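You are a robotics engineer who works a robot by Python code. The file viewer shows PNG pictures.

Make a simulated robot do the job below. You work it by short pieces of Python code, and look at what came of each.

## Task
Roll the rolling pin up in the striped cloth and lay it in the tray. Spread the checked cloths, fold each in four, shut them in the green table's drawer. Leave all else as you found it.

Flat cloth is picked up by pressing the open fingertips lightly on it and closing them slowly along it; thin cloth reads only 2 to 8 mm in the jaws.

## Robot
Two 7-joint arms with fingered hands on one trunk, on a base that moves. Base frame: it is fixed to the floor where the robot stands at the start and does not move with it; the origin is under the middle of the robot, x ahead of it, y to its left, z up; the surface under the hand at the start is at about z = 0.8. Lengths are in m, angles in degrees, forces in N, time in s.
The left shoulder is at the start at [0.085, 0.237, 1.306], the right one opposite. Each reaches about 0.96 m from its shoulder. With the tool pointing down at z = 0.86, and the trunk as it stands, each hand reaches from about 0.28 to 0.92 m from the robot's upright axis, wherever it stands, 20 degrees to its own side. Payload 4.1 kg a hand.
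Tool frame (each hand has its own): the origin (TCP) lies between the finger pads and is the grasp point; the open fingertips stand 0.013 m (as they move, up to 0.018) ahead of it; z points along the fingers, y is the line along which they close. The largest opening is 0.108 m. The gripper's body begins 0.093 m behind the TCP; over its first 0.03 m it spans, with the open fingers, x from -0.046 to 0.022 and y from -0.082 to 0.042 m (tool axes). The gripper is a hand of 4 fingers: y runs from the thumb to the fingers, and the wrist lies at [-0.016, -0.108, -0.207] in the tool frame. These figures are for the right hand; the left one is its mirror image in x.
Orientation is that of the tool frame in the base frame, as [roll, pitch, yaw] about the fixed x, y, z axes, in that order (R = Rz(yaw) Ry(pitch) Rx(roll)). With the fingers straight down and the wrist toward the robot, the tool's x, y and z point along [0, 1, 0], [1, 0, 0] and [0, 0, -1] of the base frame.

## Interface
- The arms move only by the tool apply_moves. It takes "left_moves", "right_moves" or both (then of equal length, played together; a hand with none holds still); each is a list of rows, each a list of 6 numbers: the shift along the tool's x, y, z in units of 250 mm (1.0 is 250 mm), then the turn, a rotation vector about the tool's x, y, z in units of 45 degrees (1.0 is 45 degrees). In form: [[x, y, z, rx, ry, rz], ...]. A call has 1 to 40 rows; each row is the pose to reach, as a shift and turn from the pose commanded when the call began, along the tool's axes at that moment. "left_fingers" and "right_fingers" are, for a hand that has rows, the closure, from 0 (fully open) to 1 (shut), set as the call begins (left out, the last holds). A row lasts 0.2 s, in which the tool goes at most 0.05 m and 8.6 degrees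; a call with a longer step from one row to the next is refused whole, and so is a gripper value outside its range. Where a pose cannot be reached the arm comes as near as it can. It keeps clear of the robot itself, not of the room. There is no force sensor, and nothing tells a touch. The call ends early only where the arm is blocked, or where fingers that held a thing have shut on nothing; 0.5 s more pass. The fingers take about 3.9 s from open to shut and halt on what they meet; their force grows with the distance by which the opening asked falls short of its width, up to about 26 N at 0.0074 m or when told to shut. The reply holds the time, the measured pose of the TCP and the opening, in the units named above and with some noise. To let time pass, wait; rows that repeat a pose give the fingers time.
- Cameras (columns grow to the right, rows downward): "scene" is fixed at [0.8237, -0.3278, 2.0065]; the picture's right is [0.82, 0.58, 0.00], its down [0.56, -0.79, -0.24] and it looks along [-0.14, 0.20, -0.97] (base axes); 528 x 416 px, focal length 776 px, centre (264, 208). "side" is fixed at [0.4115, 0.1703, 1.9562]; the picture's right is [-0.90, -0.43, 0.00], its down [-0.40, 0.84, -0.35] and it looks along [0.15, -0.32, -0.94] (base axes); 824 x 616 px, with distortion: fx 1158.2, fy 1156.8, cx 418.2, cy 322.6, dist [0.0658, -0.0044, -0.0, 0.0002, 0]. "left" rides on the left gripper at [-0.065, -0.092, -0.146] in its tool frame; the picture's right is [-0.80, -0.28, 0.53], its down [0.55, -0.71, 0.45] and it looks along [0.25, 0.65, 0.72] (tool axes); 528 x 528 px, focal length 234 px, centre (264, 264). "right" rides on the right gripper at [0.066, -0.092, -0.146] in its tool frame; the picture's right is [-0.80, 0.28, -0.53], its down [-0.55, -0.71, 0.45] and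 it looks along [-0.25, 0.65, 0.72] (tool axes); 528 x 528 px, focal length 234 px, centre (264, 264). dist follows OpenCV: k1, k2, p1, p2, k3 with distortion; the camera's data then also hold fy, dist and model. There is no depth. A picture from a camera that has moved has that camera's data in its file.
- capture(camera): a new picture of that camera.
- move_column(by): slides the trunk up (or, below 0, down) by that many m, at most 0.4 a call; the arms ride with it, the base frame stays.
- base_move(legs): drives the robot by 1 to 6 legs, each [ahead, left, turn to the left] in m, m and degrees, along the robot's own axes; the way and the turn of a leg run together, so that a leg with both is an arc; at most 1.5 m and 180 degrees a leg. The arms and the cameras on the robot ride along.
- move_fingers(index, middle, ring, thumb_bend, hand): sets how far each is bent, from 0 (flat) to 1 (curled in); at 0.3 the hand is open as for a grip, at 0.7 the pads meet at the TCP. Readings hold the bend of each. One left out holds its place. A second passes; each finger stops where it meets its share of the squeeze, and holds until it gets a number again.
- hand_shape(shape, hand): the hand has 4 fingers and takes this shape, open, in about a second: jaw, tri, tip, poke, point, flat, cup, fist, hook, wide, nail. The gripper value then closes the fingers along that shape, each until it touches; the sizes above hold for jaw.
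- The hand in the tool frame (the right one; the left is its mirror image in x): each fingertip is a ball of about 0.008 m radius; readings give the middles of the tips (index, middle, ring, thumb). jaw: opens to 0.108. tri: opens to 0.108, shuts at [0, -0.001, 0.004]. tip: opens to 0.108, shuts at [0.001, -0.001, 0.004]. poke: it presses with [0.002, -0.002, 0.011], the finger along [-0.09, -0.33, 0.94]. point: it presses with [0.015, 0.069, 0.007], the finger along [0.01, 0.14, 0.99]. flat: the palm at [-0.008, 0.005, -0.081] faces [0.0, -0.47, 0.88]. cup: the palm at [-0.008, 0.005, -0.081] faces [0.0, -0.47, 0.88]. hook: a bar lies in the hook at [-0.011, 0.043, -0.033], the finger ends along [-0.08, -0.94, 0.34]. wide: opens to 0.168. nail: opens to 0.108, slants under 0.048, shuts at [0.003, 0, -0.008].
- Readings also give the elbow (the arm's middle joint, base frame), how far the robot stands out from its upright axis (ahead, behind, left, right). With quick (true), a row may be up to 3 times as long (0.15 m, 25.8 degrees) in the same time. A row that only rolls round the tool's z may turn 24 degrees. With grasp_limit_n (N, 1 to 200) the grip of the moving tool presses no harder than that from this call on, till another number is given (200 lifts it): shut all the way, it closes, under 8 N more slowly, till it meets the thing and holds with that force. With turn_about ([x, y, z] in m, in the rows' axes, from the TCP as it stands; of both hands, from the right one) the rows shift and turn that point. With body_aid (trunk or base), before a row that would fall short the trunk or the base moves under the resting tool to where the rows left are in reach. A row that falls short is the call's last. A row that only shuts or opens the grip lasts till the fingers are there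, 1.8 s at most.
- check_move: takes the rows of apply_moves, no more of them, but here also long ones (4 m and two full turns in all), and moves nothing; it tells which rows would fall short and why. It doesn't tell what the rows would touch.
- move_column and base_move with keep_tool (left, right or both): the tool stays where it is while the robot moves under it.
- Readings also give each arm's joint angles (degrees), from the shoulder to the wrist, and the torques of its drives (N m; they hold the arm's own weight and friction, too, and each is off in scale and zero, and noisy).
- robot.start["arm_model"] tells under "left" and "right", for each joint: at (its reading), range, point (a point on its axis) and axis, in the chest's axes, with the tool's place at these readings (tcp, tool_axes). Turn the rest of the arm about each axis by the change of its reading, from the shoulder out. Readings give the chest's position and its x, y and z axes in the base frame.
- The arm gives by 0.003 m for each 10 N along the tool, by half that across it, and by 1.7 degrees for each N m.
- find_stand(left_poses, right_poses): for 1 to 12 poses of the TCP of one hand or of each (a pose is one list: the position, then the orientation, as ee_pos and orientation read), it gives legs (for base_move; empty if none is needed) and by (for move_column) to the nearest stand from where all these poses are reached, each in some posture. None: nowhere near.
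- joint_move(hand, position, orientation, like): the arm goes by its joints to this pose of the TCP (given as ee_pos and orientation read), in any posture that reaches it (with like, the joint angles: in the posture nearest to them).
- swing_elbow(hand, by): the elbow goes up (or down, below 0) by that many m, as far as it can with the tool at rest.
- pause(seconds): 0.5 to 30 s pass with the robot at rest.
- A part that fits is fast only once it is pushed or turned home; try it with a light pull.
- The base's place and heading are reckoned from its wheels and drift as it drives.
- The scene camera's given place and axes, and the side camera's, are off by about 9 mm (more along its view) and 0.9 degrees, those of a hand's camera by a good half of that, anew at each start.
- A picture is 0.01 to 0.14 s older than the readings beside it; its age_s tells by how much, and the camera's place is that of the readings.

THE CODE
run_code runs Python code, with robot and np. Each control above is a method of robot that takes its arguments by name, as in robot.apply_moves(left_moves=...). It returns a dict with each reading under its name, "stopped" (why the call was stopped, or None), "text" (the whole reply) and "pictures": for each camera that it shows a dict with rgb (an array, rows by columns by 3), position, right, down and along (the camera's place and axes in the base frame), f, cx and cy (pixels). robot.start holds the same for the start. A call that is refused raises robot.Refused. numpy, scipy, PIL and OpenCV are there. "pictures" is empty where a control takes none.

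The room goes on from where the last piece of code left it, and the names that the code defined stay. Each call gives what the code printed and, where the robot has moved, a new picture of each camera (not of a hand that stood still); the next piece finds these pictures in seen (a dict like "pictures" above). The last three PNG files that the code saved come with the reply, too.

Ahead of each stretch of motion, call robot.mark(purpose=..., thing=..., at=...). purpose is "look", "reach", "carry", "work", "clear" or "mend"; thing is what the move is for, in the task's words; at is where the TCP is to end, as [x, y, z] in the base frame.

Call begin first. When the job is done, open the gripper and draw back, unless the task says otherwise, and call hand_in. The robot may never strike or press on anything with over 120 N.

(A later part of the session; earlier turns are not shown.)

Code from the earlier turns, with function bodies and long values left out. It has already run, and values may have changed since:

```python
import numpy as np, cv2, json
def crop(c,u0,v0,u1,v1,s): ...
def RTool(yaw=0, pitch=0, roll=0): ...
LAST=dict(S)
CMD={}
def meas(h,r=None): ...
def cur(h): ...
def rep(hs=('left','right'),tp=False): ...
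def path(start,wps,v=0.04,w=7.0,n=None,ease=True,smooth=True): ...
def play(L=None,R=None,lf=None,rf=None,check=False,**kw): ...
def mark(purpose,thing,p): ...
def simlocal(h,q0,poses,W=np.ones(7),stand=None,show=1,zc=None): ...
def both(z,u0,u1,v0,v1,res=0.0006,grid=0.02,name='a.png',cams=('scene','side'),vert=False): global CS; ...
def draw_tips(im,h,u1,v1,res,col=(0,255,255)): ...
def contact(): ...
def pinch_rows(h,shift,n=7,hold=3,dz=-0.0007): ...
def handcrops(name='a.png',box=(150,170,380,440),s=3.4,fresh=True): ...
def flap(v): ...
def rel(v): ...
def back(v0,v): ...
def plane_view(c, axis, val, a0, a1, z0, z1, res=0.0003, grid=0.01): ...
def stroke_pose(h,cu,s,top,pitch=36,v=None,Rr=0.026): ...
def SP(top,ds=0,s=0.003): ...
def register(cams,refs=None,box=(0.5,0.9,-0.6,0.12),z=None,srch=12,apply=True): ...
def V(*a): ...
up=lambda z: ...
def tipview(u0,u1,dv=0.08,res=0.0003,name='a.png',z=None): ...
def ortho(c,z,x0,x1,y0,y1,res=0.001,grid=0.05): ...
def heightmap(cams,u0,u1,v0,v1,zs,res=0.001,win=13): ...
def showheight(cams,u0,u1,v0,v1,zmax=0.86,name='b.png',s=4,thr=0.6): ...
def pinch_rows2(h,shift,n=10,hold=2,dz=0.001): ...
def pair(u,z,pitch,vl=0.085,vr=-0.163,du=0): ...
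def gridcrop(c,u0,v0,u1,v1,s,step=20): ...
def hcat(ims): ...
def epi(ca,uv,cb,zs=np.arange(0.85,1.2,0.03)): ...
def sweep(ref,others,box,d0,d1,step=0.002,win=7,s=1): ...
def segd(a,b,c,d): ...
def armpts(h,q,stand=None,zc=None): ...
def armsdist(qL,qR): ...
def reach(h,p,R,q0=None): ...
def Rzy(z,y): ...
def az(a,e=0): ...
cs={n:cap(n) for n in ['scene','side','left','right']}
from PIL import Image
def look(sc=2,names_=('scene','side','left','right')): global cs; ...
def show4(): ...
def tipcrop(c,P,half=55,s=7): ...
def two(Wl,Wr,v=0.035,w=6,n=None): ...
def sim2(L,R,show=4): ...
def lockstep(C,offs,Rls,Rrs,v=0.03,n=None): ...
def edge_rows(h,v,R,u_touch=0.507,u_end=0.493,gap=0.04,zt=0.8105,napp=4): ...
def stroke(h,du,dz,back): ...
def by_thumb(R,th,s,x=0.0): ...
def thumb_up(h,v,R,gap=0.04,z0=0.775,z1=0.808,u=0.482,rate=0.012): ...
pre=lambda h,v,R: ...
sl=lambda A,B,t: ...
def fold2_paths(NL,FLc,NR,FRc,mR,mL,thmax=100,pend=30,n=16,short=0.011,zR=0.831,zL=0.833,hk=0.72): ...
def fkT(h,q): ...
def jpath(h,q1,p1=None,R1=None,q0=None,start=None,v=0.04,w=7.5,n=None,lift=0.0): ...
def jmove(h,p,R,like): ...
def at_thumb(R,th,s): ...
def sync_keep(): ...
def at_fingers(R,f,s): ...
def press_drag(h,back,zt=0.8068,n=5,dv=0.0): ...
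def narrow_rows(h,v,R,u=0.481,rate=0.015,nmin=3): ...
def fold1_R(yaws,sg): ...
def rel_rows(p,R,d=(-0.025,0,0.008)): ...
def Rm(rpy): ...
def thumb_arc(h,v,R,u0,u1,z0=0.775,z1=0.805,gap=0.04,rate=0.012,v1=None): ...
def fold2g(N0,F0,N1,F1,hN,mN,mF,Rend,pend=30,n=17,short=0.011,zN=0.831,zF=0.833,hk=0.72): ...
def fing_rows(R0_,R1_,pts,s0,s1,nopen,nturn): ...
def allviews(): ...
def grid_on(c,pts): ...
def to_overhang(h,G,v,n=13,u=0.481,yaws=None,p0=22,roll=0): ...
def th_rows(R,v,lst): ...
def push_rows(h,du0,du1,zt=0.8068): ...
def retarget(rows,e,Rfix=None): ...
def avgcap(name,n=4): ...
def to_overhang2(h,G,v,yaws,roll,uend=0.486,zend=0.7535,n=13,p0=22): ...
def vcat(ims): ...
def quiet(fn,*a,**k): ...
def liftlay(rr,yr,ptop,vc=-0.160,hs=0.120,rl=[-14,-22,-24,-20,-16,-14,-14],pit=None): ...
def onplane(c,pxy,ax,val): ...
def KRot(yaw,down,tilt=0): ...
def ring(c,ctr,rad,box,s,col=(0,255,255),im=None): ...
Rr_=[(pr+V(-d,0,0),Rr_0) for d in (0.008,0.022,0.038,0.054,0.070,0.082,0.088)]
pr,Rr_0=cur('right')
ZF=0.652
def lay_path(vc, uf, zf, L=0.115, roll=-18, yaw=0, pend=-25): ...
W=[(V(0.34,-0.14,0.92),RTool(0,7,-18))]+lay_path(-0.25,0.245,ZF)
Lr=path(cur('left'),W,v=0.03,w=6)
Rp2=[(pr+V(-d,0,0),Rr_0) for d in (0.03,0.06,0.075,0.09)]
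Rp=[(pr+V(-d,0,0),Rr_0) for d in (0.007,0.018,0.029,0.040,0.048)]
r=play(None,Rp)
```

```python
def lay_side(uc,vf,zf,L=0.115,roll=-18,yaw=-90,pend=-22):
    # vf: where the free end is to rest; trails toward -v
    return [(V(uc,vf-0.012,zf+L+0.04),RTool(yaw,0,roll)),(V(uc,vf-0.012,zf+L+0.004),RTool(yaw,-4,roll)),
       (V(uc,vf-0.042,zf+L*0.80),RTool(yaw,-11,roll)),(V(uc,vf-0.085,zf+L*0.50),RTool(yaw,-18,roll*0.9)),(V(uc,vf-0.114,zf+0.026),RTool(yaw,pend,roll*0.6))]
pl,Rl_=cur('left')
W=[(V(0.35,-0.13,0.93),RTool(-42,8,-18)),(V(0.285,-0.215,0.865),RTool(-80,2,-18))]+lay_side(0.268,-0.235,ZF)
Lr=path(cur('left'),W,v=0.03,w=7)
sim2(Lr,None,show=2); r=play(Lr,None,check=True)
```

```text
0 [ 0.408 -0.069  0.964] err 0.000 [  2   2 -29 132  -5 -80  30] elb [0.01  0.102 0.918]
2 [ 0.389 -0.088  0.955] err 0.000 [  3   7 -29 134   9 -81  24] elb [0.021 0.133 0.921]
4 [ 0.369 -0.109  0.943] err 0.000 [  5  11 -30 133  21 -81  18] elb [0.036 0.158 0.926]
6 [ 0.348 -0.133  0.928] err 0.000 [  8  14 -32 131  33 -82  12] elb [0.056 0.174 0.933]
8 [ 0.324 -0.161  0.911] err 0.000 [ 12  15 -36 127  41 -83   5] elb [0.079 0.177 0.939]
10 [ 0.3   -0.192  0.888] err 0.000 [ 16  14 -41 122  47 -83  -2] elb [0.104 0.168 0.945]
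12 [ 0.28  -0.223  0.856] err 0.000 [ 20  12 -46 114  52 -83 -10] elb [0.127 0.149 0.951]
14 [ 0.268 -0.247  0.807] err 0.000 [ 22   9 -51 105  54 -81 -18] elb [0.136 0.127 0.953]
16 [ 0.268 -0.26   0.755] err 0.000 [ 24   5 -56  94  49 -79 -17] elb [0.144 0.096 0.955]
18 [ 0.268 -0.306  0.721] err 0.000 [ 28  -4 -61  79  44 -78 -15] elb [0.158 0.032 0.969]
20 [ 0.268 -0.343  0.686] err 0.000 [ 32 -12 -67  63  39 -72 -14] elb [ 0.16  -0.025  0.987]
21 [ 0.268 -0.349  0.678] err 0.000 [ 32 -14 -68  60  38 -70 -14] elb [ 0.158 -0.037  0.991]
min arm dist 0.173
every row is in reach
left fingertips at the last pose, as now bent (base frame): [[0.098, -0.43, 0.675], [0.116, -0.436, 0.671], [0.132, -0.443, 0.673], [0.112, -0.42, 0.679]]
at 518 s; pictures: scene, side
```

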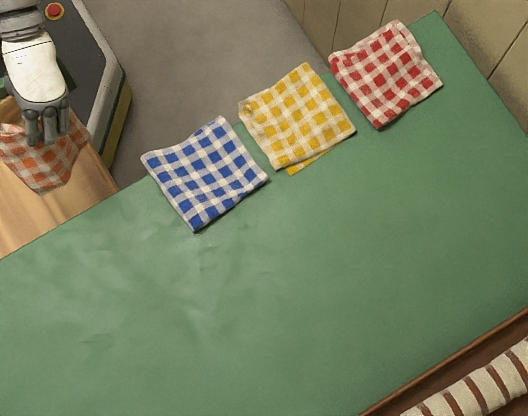

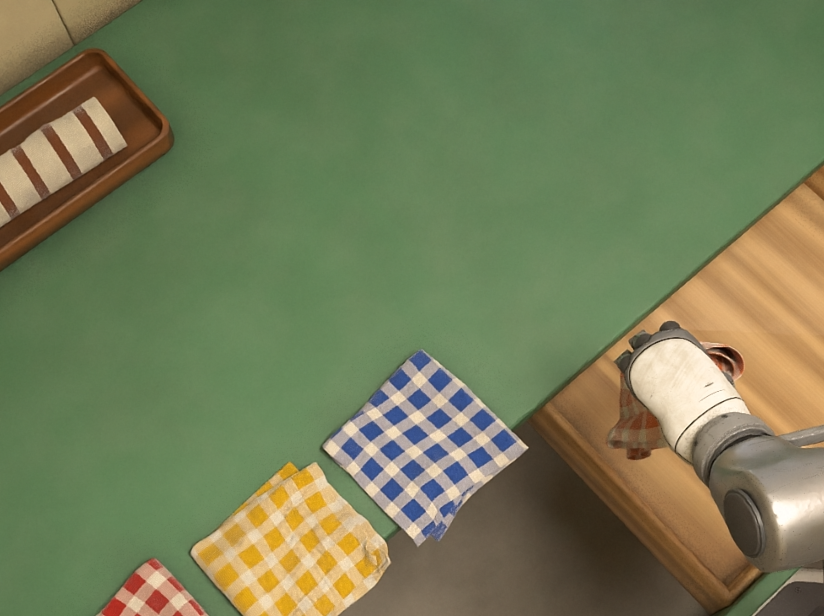

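```python
pr,Rr_0=cur('right')
Rp=[(pr+V(-d,0,0),Rr_0) for d in (0.007,0.015,0.022)]
r=play(None,Rp); lag=(meas('right')[0]-cur('right')[0]); print(r['stopped'],lag)
rep(('right',))
lagT=lambda: np.linalg.norm(np.array(LAST['right_ee_pos'])-CMD['right'][0])
print(lagT())
if lagT()<0.0105 and not r['stopped'] and cur('right')[0][0]<0.155:
    pr,Rr_0=cur('right')
    Rp=[(pr+V(-d,0,0),Rr_0) for d in (0.007,0.015,0.021)]
    r=play(None,Rp); print(r['stopped'],lagT()); rep(('right',))
```

```text
None [-0.1072 -0.0498  0.0012]
t 519.3 stand [-0.098 -0.138 -0.163] chest z 1.301
right p [ 0.161  -0.2564  0.7002] err mm [ 8.6 -0.4  1.2] deg [ 0.1 -0.4 -0. ] gap 0.009 bend [0.62, 0.69, 0.7, 0.66] elb [-0.252 -0.441  0.992]
   q [-37.9, 15.4, -31.6, 83.3, -29.6, 41.5, -68.4] tq [-11.19, 3.74, -3.31, 1.69, -1.52, 1.46, 0.23]
0.008729366421954732
None 0.008097328463273318
t 520.4 stand [-0.098 -0.138 -0.163] chest z 1.301
right p [ 0.1393 -0.2564  0.7002] err mm [ 8.  -0.4  1.2] deg [ 0.1 -0.4 -0. ] gap 0.009 bend [0.62, 0.69, 0.7, 0.66] elb [-0.265 -0.438  1.001]
   q [-40.1, 15.4, -31.5, 83.2, -29.6, 43.2, -69.9] tq [-12.15, 4.09, -3.13, 1.18, -1.49, 1.39, 0.2]
at 521 s; pictures: scene, right, side
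```

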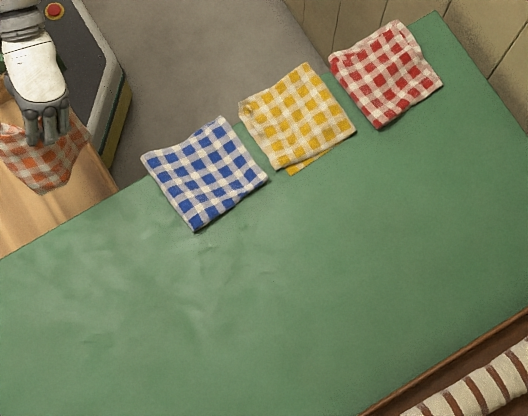

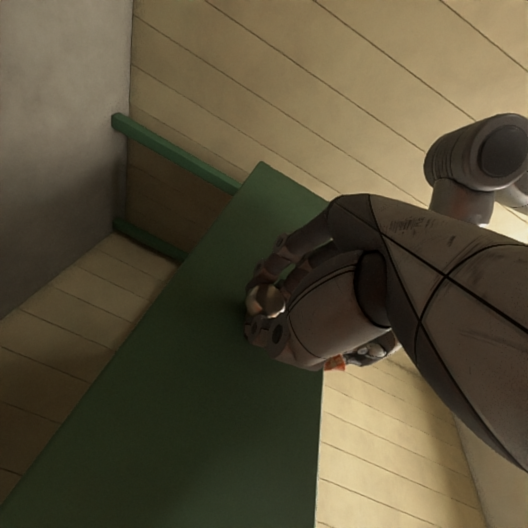

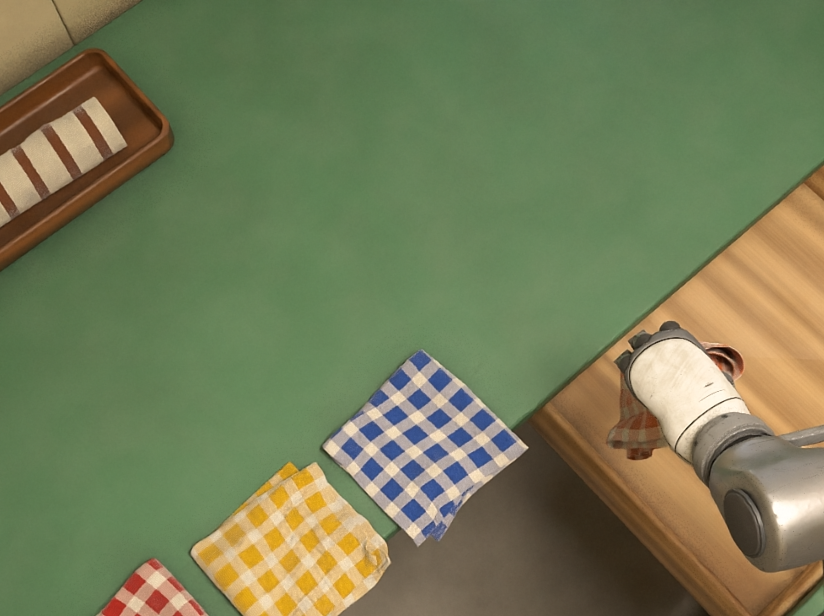

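```python
pr,Rr_0=cur('right')
ucO=0.264
LS=lay_side(ucO,-0.235,ZF)
W=[(V(0.35,-0.13,0.93),RTool(-42,8,-18)),(V(0.285,-0.215,0.865),RTool(-80,2,-18)),(V(ucO,-0.247,0.795),RTool(-90,-2,-18))]
Lr=path(cur('left'),W,v=0.03,w=7)
Rr_=[(pr+V(0.004,0,0.0005),Rr_0)]+[(pr+V(0.007,0,0.001),Rr_0)]*(len(Lr)-1)
mark('carry','orange checked cloth',Lr[-1][0])
r=play(Lr,Rr_); print(r['stopped']); rep(tp=True)
look()
Image.fromarray(np.hstack([cv2.resize(cs[k]['rgb'],None,fx=1.7,fy=1.7,interpolation=cv2.INTER_CUBIC) for k in ('left','right')])).save('c.png')
```

```text
None
t 524.2 stand [-0.098 -0.138 -0.163] chest z 1.3017
left p [ 0.2637 -0.2474  0.795 ] err mm [-0.3 -0.4  0. ] deg [-0.2 -0.1 -0. ] gap 0.0 bend [0.71, 0.71, 0.72, 0.7] elb [0.165 0.147 0.968]
   q [26.2, 12.7, -59.2, 104.0, 55.2, -74.1, -13.1] tq [14.85, -2.55, 5.64, 7.48, -0.39, 0.78, 0.23]
   tips [[-0.0088, 0.0023, 0.004], [0.0101, 0.002, 0.0047], [0.0271, 0.0008, 0.0], [-0.0001, -0.0131, 0.0035]] z [0.7938 0.7874 0.7866 0.7921]
right p [ 0.1403 -0.2566  0.7003] err mm [ 2.  -0.6  0.3] deg [ 0.1 -0.3  0.3] gap 0.0092 bend [0.62, 0.7, 0.7, 0.66] elb [-0.263 -0.44   1.001]
   q [-39.8, 15.6, -31.6, 83.1, -29.7, 43.0, -69.6] tq [-6.75, 1.69, -1.52, 3.05, -0.69, 0.93, 0.08]
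   tips [[0.0109, 0.0176, 0.0051], [-0.0108, 0.0074, 0.0047], [-0.0271, 0.0064, -0.0001], [0.0008, -0.0114, 0.0016]] z [0.6888 0.7102 0.7271 0.6992]
at 525 s; pictures: scene, left, side, c.png
```

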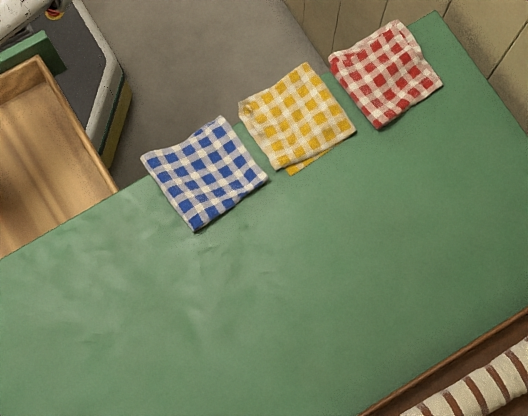

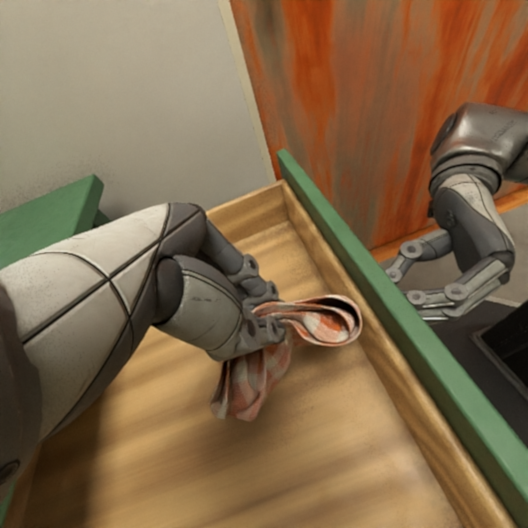

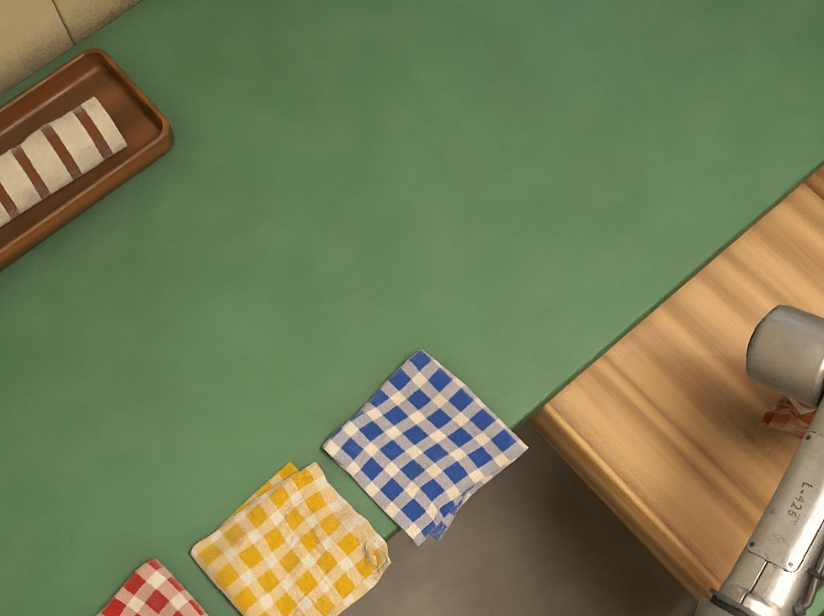

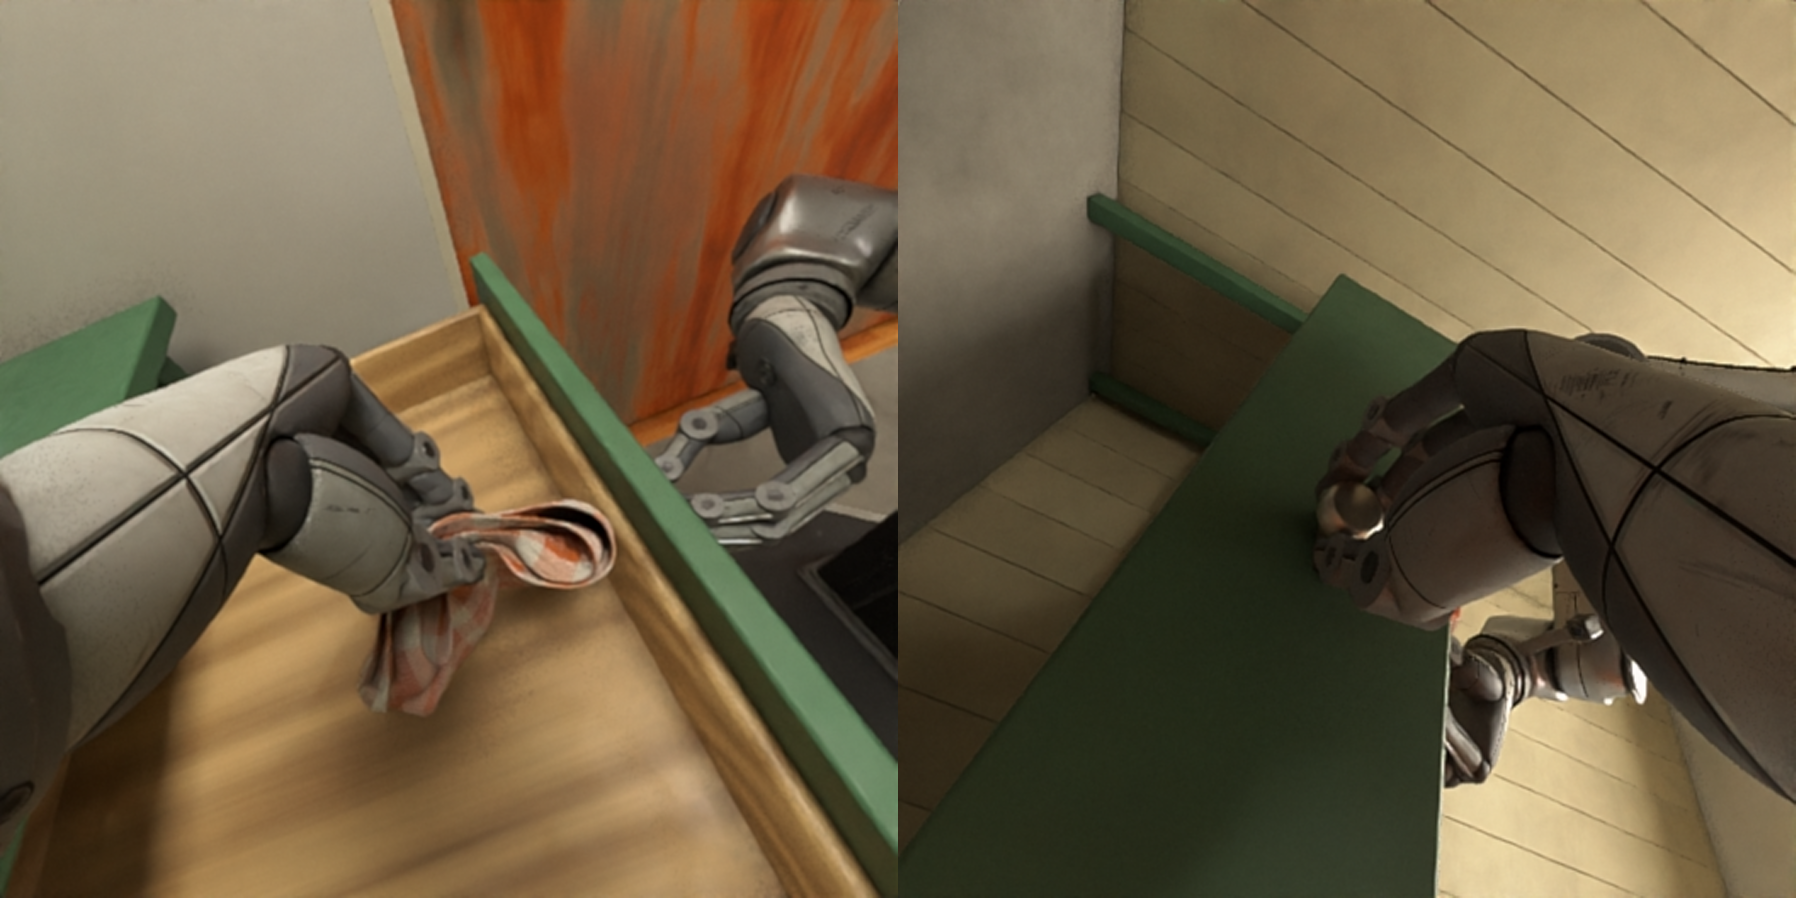

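```python
cl=avgcap('left'); csd=avgcap('side'); csc=avgcap('scene'); print(cl['position'],csc['position'])
Image.fromarray(vcat([plane_view(cl,'u',0.181,-0.52,-0.05,0.60,0.80,0.0004,0.01),plane_view(cl,'v',-0.487,0.14,0.40,0.60,0.80,0.0004,0.01)])).save('a.png')
Image.fromarray(hcat([ortho(c_,0.652,0.14,0.52,-0.52,0.02,0.0009,0.02) for c_ in (cl,csd,csc)])).save('b.png')
Image.fromarray(hcat([plane_view(csc,'u',0.181,-0.16,0.04,0.60,0.80,0.0004,0.01),crop(csc,0,20,130,200,4),crop(csd,724,380,824,460,6)])).save('c.png')
```

```text
[ 0.2438 -0.1605  0.9584] [0.8938 0.0258 2.0029]
at 525 s; pictures: a.png, b.png, c.png
```

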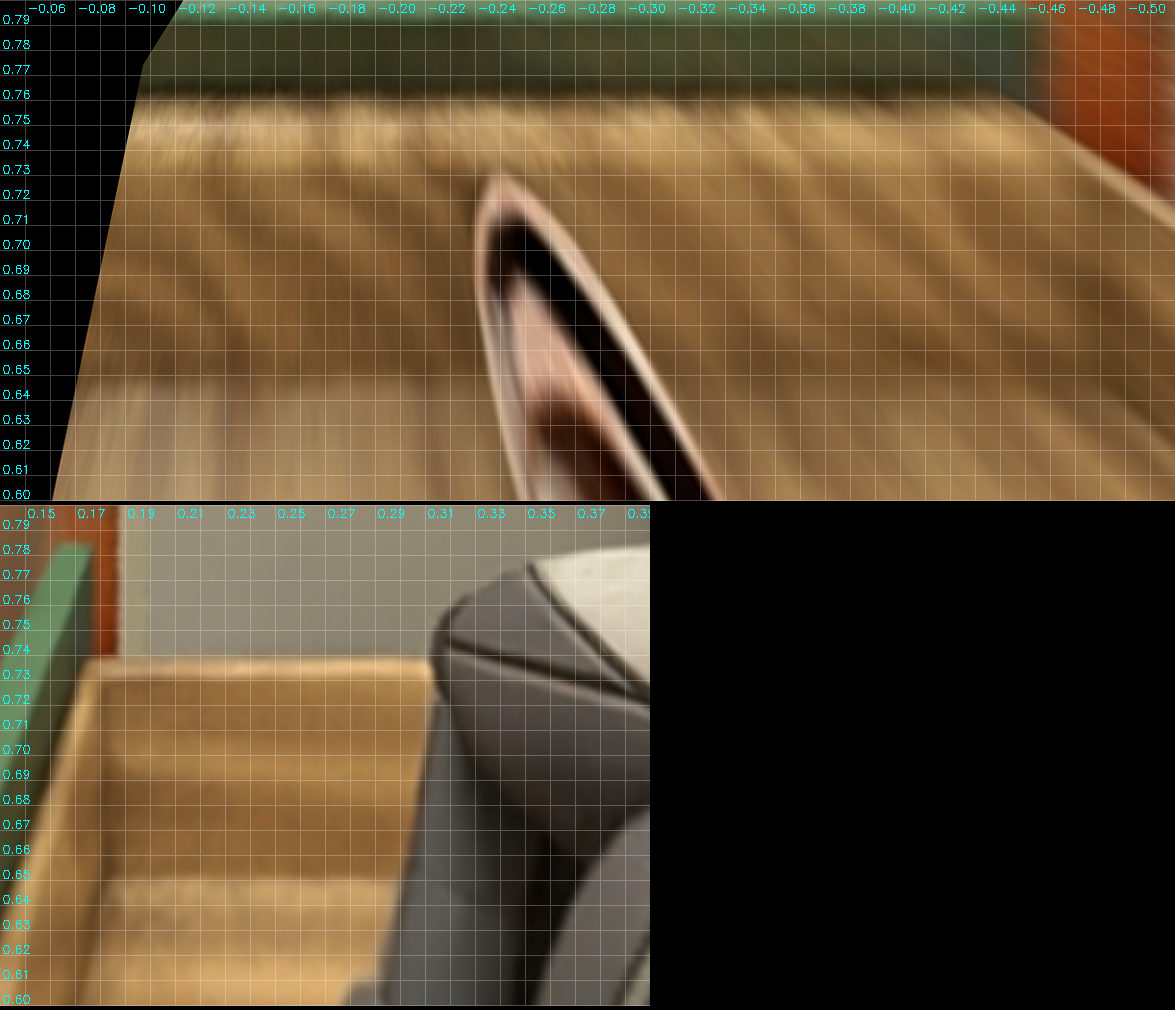

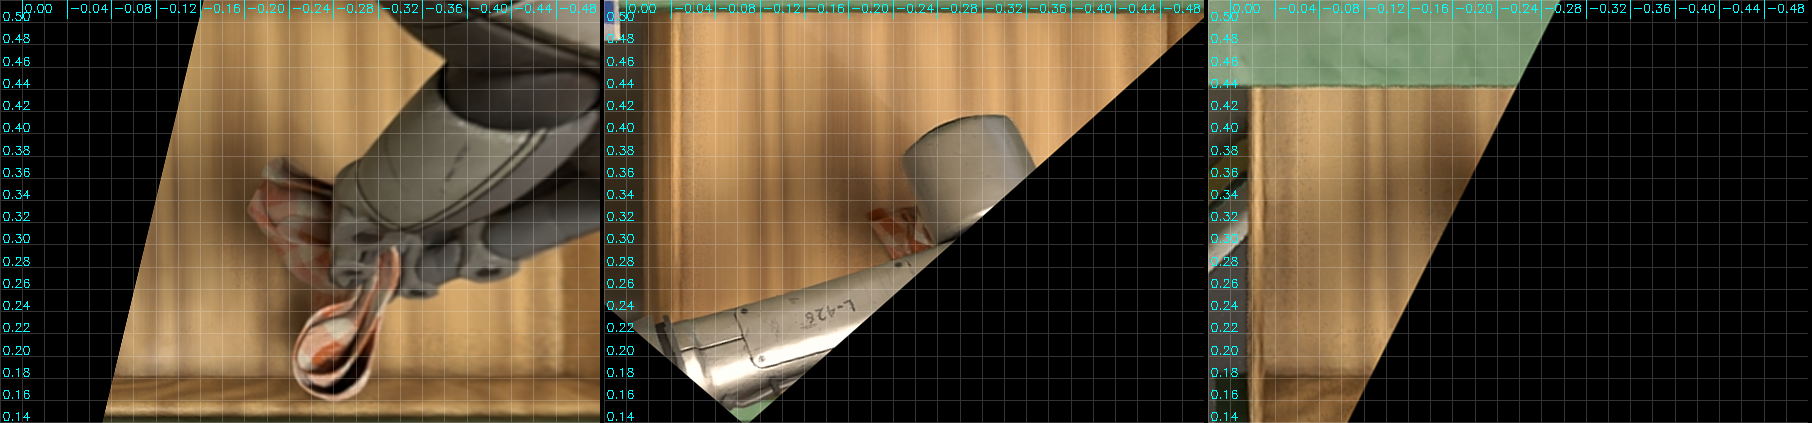

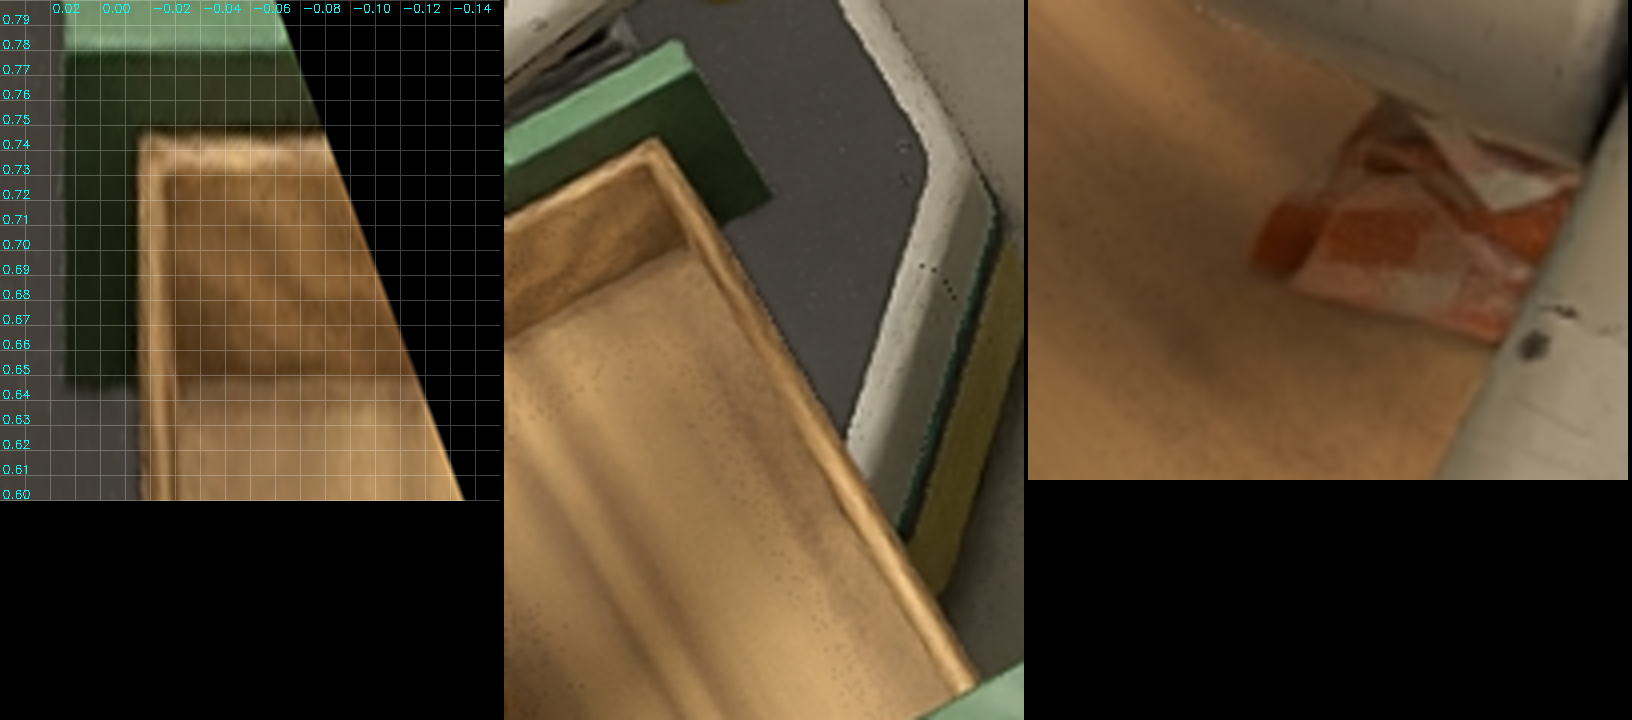

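```python
ZF=0.649
LS=lay_side(ucO,-0.235,ZF)
Lr=path(cur('left'),LS[1:4]+[(V(ucO,-0.338,ZF+0.040),RTool(-90,-20,-14))],v=0.018,w=5)
print(len(Lr))
r=play(Lr,None,check=True)
if 'every row is in reach' in r['text']:
    mark('carry','orange checked cloth',Lr[-1][0])
    r=play(Lr,None); print(r['stopped']); rep(('left',),tp=True)
    look(); cl=avgcap('left')
    Image.fromarray(hcat([crop(cl,150,220,450,528,3),ortho(cl,ZF+0.008,0.16,0.40,-0.44,-0.16,0.0003,0.02)])).save('c.png')
```

```text
10
every row is in reach
left fingertips at the last pose, as now bent (base frame): [[0.099, -0.419, 0.686], [0.116, -0.424, 0.681], [0.133, -0.431, 0.682], [0.113, -0.409, 0.689]]
None
t 527.5 stand [-0.098 -0.138 -0.163] chest z 1.3013
left p [ 0.2645 -0.3383  0.6889] err mm [ 0.5 -0.3 -0.1] deg [ 0.1 -0.2 -0. ] gap 0.0 bend [0.71, 0.71, 0.72, 0.7] elb [0.212 0.002 1.01 ]
   q [40.6, -6.6, -80.2, 67.7, 52.6, -64.0, -4.1] tq [15.58, -7.27, 5.79, 6.68, -0.71, 0.42, 0.12]
   tips [[-0.0088, 0.0023, 0.004], [0.0101, 0.002, 0.0047], [0.0271, 0.0008, 0.0], [-0.0001, -0.0131, 0.0035]] z [0.6864 0.6817 0.6826 0.6902]
at 528 s; pictures: scene, left, side, c.png
```

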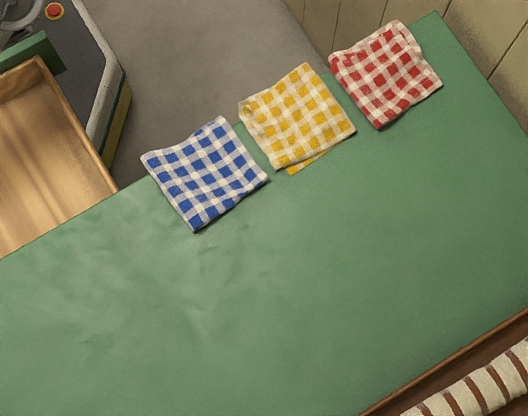

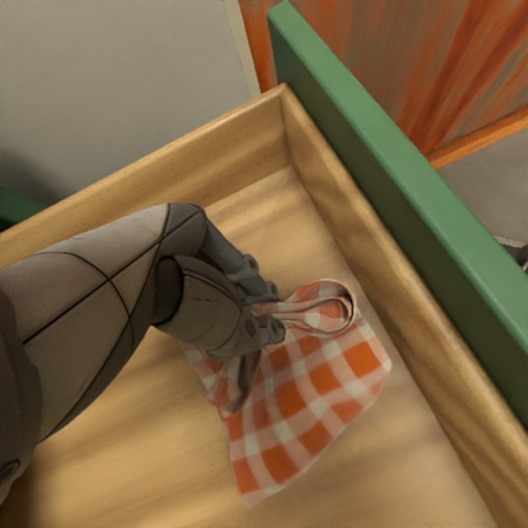

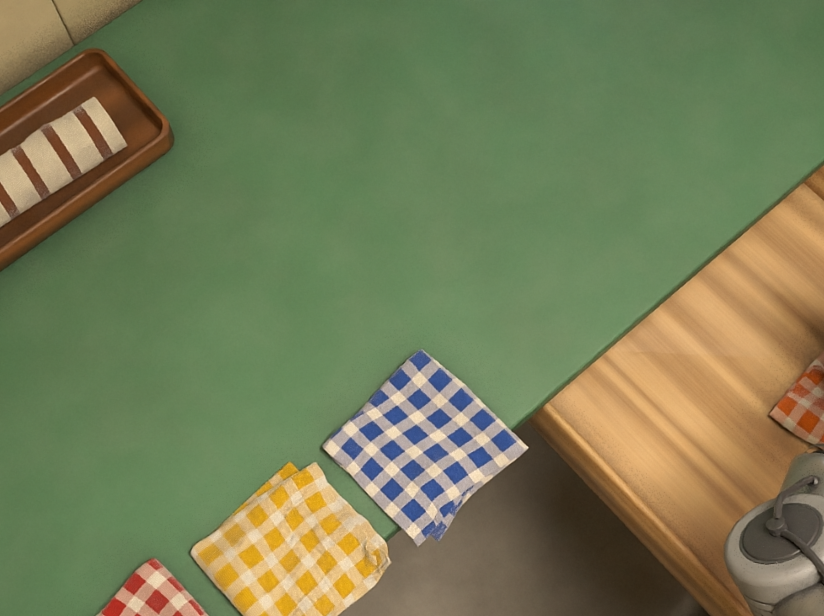

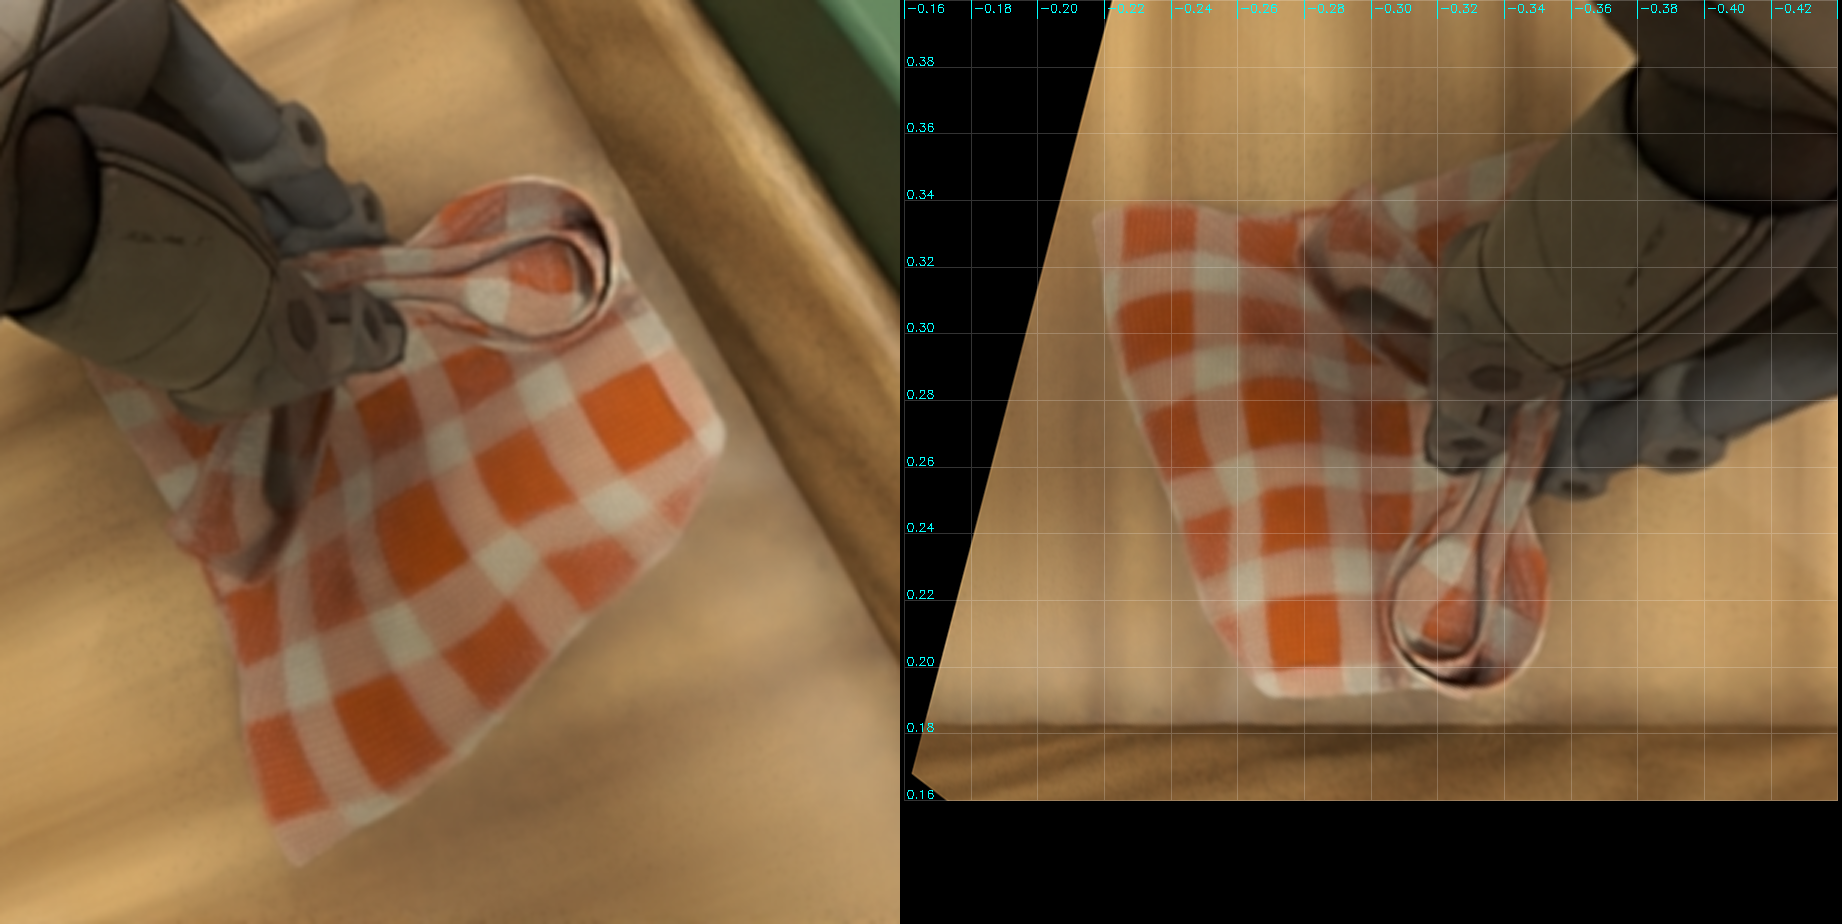

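```python
im=crop(cl,290,265,410,430,6); im=np.clip(im.astype(float)*1.35,0,255).astype('u1')
im2=crop(cl,170,320,290,440,7); im2=np.clip(im2.astype(float)*1.5,0,255).astype('u1')
Image.fromarray(hcat([im,im2])).save('a.png'); print(cl['position'])
```

```text
[ 0.233  -0.3068  0.8697]
at 528 s; pictures: a.png
```

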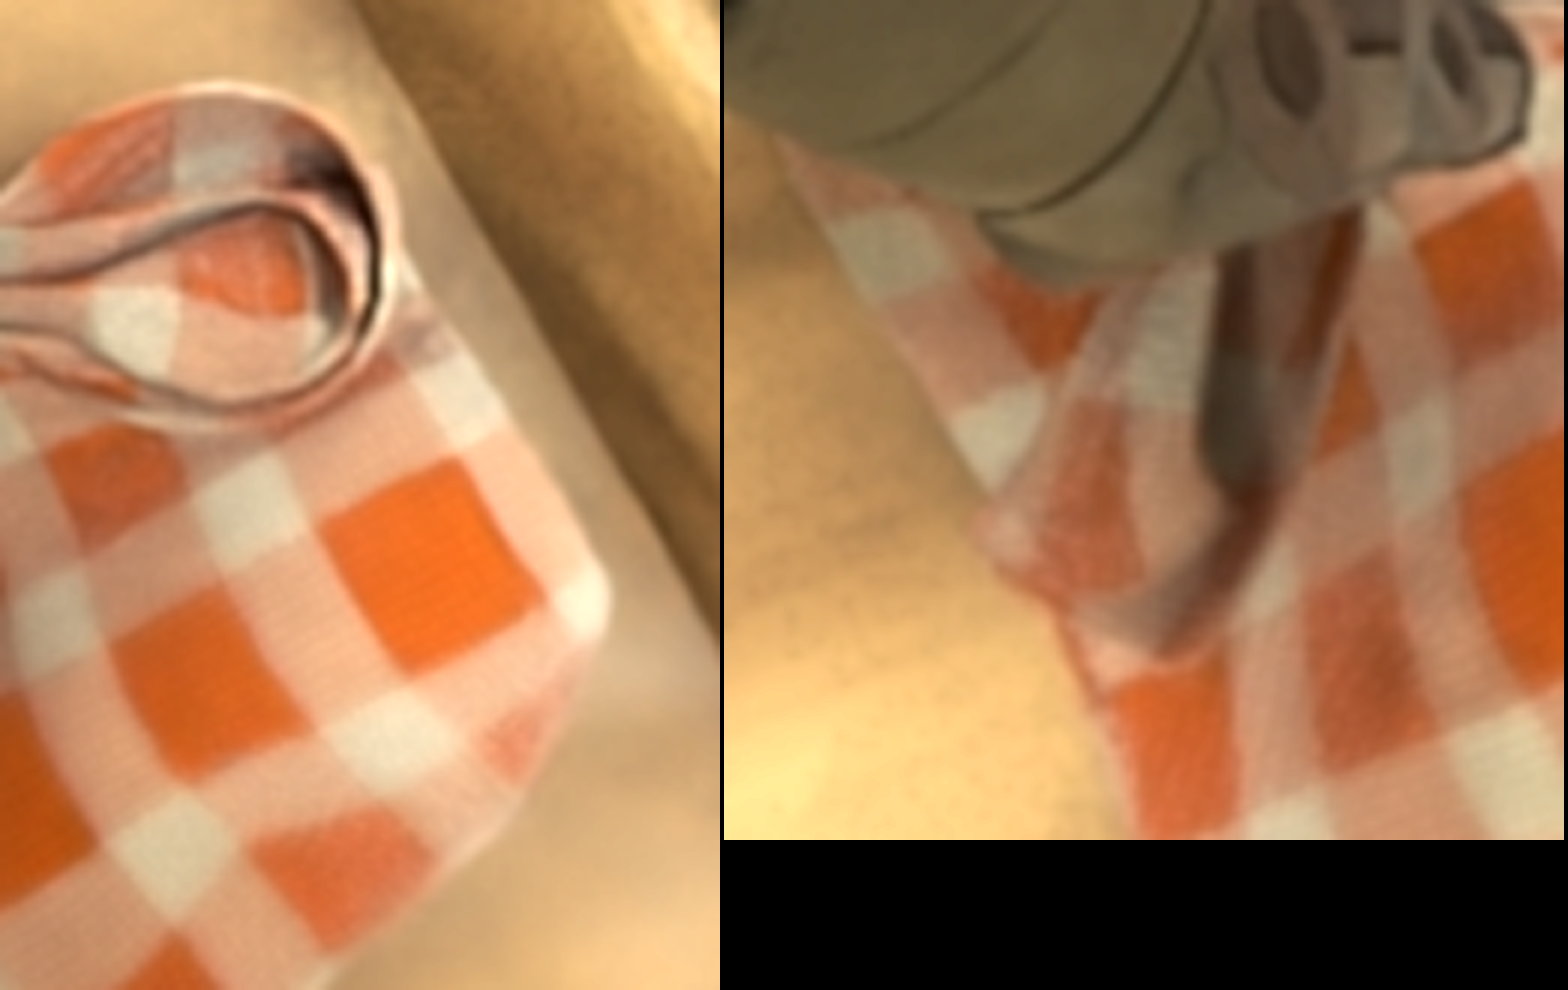

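```python
W=[(V(0.266,-0.346,ZF+0.058),RTool(-90,-23,-13)),(V(0.268,-0.362,ZF+0.060),RTool(-90,-27,-11)),(V(0.268,-0.376,ZF+0.044),RTool(-90,-31,-9)),(V(0.268,-0.382,ZF+0.028),RTool(-90,-34,-8))]
Lr=path(cur('left'),W,v=0.014,w=4); print(len(Lr))
r=play(Lr,None,check=True)
if 'every row is in reach' in r['text']:
    mark('carry','orange checked cloth',Lr[-1][0])
    r=play(Lr,None); print(r['stopped']); rep(('left',),tp=True)
    look(); cl=avgcap('left')
    Image.fromarray(hcat([crop(cl,150,220,450,528,3),ortho(cl,ZF+0.008,0.16,0.40,-0.49,-0.21,0.0003,0.02)])).save('c.png')
```

```text
7
left hand would fall short: row 4, 5, 6, 7 (row 4: the arm would meet the robot's body; short by 0.003 m and 1.0 degrees; the last pose is in reach with the trunk moved by -0.15 m; with body_aid the robot looks for a place from which the rows are in reach)
left fingertips at the last pose, as now bent (base frame): [[0.086, -0.46, 0.673], [0.104, -0.466, 0.67], [0.12, -0.473, 0.673], [0.099, -0.451, 0.681]]
at 528 s; pictures: scene, side
```

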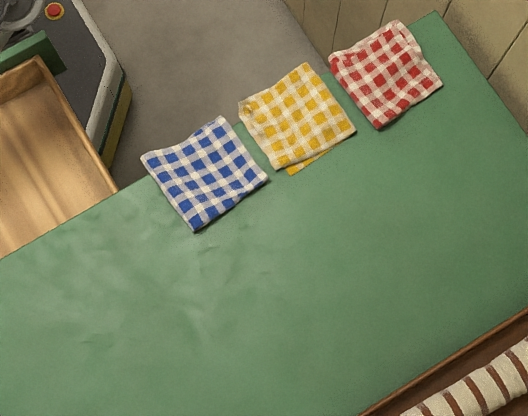

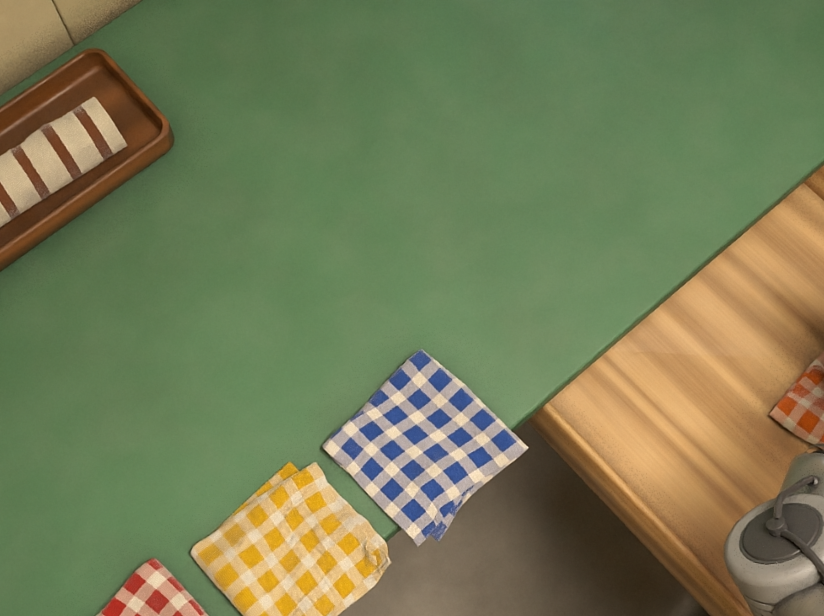

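```python
for (uu,vv,pit,rol,yaw) in [(0.268,-0.38,-20,-8,-90),(0.268,-0.38,-20,-16,-90),(0.268,-0.38,-25,-16,-90),(0.268,-0.415,-5,-10,-90),(0.268,-0.415,-5,-18,-90),(0.268,-0.415,5,-10,-90),(0.41,-0.35,-15,-6,-90),(0.41,-0.39,0,-6,-90)]:
    Lr=path(cur('left'),[(V(uu,vv,ZF+0.028),RTool(yaw,pit,rol))],v=0.014,w=4)
    r,t_=quiet(play,Lr,None,check=True); print(uu,vv,pit,rol,'|',t_.split('\n')[0][:220])
def simcol(h,rows,dz,q0=None,show=100):
    return simlocal(h,LAST[h+'_joint angles'] if q0 is None else q0,[(p-up(dz),R_) for p,R_ in rows],show=show)
```

```text
0.268 -0.38 -20 -8 | every row is in reach
0.268 -0.38 -20 -16 | every row is in reach
0.268 -0.38 -25 -16 | left hand would fall short: row 3, 4, 5 (row 3: the arm would meet the robot's body; short by 0.006 m and 1.0 degrees; the last pose is in reach with the trunk moved by -0.1 m; with body_aid the robot looks for a place f
0.268 -0.415 -5 -10 | every row is in reach
0.268 -0.415 -5 -18 | every row is in reach
0.268 -0.415 5 -10 | every row is in reach
0.41 -0.35 -15 -6 | left hand would fall short: row 11, 12 (row 11: the arm would meet the robot's body; short by 0.011 m and 1.0 degrees; the last pose is in reach with the trunk moved by -0.15 m; with body_aid the robot looks for a place 
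0.41 -0.39 0 -6 | left hand would fall short: row 12, 13 (row 12: the arm would meet the robot's body; short by 0.014 m and 2.0 degrees; the last pose is in reach with the trunk moved by -0.15 m; with body_aid the robot looks for a place 
at 528 s; pictures: scene, side
```

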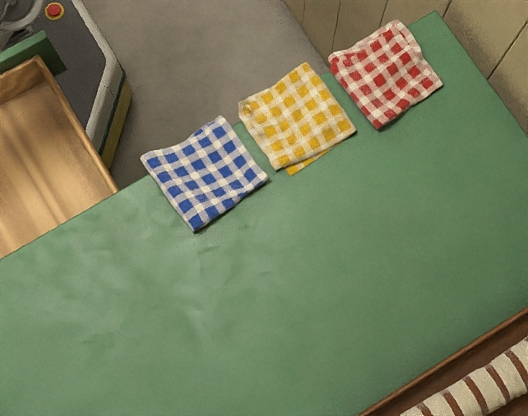

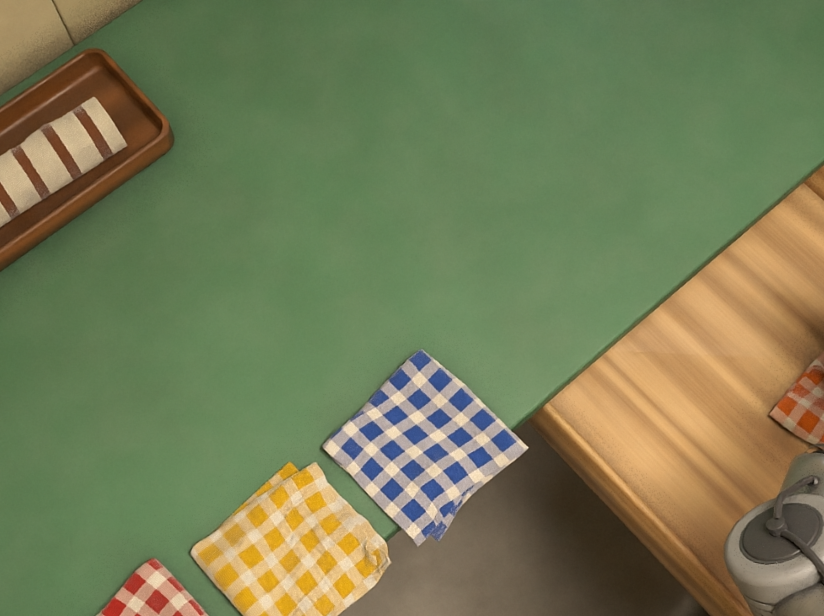

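```python
zc=1.20
print('right'); simlocal('right',LAST['right_joint angles'],[cur('right')]*6,zc=zc,show=10)
G2=RTool(-12,60,-2)
def cyc(start,vp,uc,vf,roll=-9,G=G2):
    W=[(V(0.29,-0.30,0.80),RTool(-80,0,-5)),(V(0.33,-0.10,0.88),RTool(-50,20,-4)),(V(0.40,vp-0.08,0.87),RTool(-22,45,-3)),(by_thumb(G,V(0.44,vp,0.77),0.044),G),(by_thumb(G,V(0.48,vp,0.755),0.044),G),
       (V(0.479,vp,0.815),G),(V(0.495,vp-0.005,0.90),RTool(-8,30,-6)),(V(0.47,vp-0.04,0.95),RTool(-12,8,roll)),(V(0.42,-0.02,0.93),RTool(-60,0,roll)),(V(uc,vf+0.01,0.80),RTool(-90,0,roll)),(V(uc,vf-0.13,0.675),RTool(-90,-28,-5))]
    return path(start,W,v=0.045,w=8)
rows=[cur('left')]*4+[(V(0.268,-0.382,ZF+0.028),RTool(-90,-34,-8))]*3
rows+=cyc(rows[-1],0.46,0.41,-0.22)
o=simlocal('left',LAST['left_joint angles'],rows,zc=zc,show=3)
```

```text
right
0 [ 0.138 -0.256  0.7  ] err 0.000 [-47  22 -34 105 -36  31 -61] elb [-0.311 -0.469  0.943]
5 [ 0.138 -0.256  0.7  ] err 0.000 [-47  22 -34 105 -36  31 -61] elb [-0.311 -0.469  0.943]
0 [ 0.264 -0.338  0.689] err 0.000 [ 45  -1 -75  86  54 -76   5] elb [0.241 0.027 0.928]
3 [ 0.264 -0.338  0.689] err 0.000 [ 45  -1 -75  86  54 -76   5] elb [0.241 0.027 0.928]
6 [ 0.268 -0.382  0.677] err 0.000 [ 53 -17 -80  64  54 -81   5] elb [ 0.23  -0.079  0.968]
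9 [ 0.279 -0.344  0.755] err 0.000 [ 47   2 -74  99  45 -78  15] elb [0.256 0.049 0.937]
12 [ 0.299 -0.262  0.826] err 0.000 [ 35  20 -66 125  33 -71  20] elb [0.216 0.179 0.909]
15 [ 0.323 -0.14   0.876] err 0.000 [ 21  36 -54 141  23 -65  26] elb [0.128 0.293 0.904]
18 [ 0.343 -0.008  0.88 ] err 0.000 [  2  52 -38 143  22 -44  25] elb [0.011 0.39  0.95 ]
21 [0.357 0.125 0.878] err 0.000 [-15  65 -22 136  28 -17  22] elb [-0.075  0.443  1.031]
24 [0.373 0.258 0.875] err 0.000 [-26  73 -12 122  35   8  22] elb [-0.109  0.462  1.092]
27 [0.403 0.389 0.868] err 0.000 [-24  74 -15 102  39  28  24] elb [-0.096  0.465  1.094]
30 [0.481 0.456 0.8  ] err 0.000 [ -3  58 -27  71  38  45  22] elb [-0.014  0.419  0.985]
33 [0.487 0.459 0.862] err 0.000 [ -8  71 -20  89  43  21  27] elb [-0.034  0.46   1.064]
36 [0.488 0.446 0.926] err 0.000 [ 20  98 -57  98  44  10  53] elb [0.024 0.48  1.239]
39 [0.458 0.368 0.949] err 0.000 [  70  101 -107   96  -13   23  110] elb [0.055 0.466 1.294]
42 [0.441 0.235 0.945] err 0.000 [  80   96 -112  106  -32   21  124] elb [0.095 0.456 1.297]
45 [0.429 0.101 0.939] err 0.000 [  91   82 -120  111  -44   17  139] elb [0.18  0.417 1.309]
48 [ 0.419 -0.032  0.928] err 0.000 [  96   63 -120  109  -46   16  145] elb [0.279 0.332 1.313]
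51 [ 0.412 -0.144  0.857] err 0.000 [  87   44 -113   96  -45   20  134] elb [0.347 0.24  1.234]
54 [ 0.41  -0.246  0.77 ] err 0.000 [  84   20 -114   75  -44   28  131] elb [0.373 0.102 1.169]
57 [ 0.41  -0.339  0.686] err 0.000 [  82  -11 -128   34  -39   46  137] elb [ 0.31  -0.083  1.096]
58 [ 0.41  -0.35   0.675] err 0.000 [  78  -17 -131   22  -38   52  135] elb [ 0.283 -0.106  1.068]
at 528 s; pictures: none, as the robot has not moved
```

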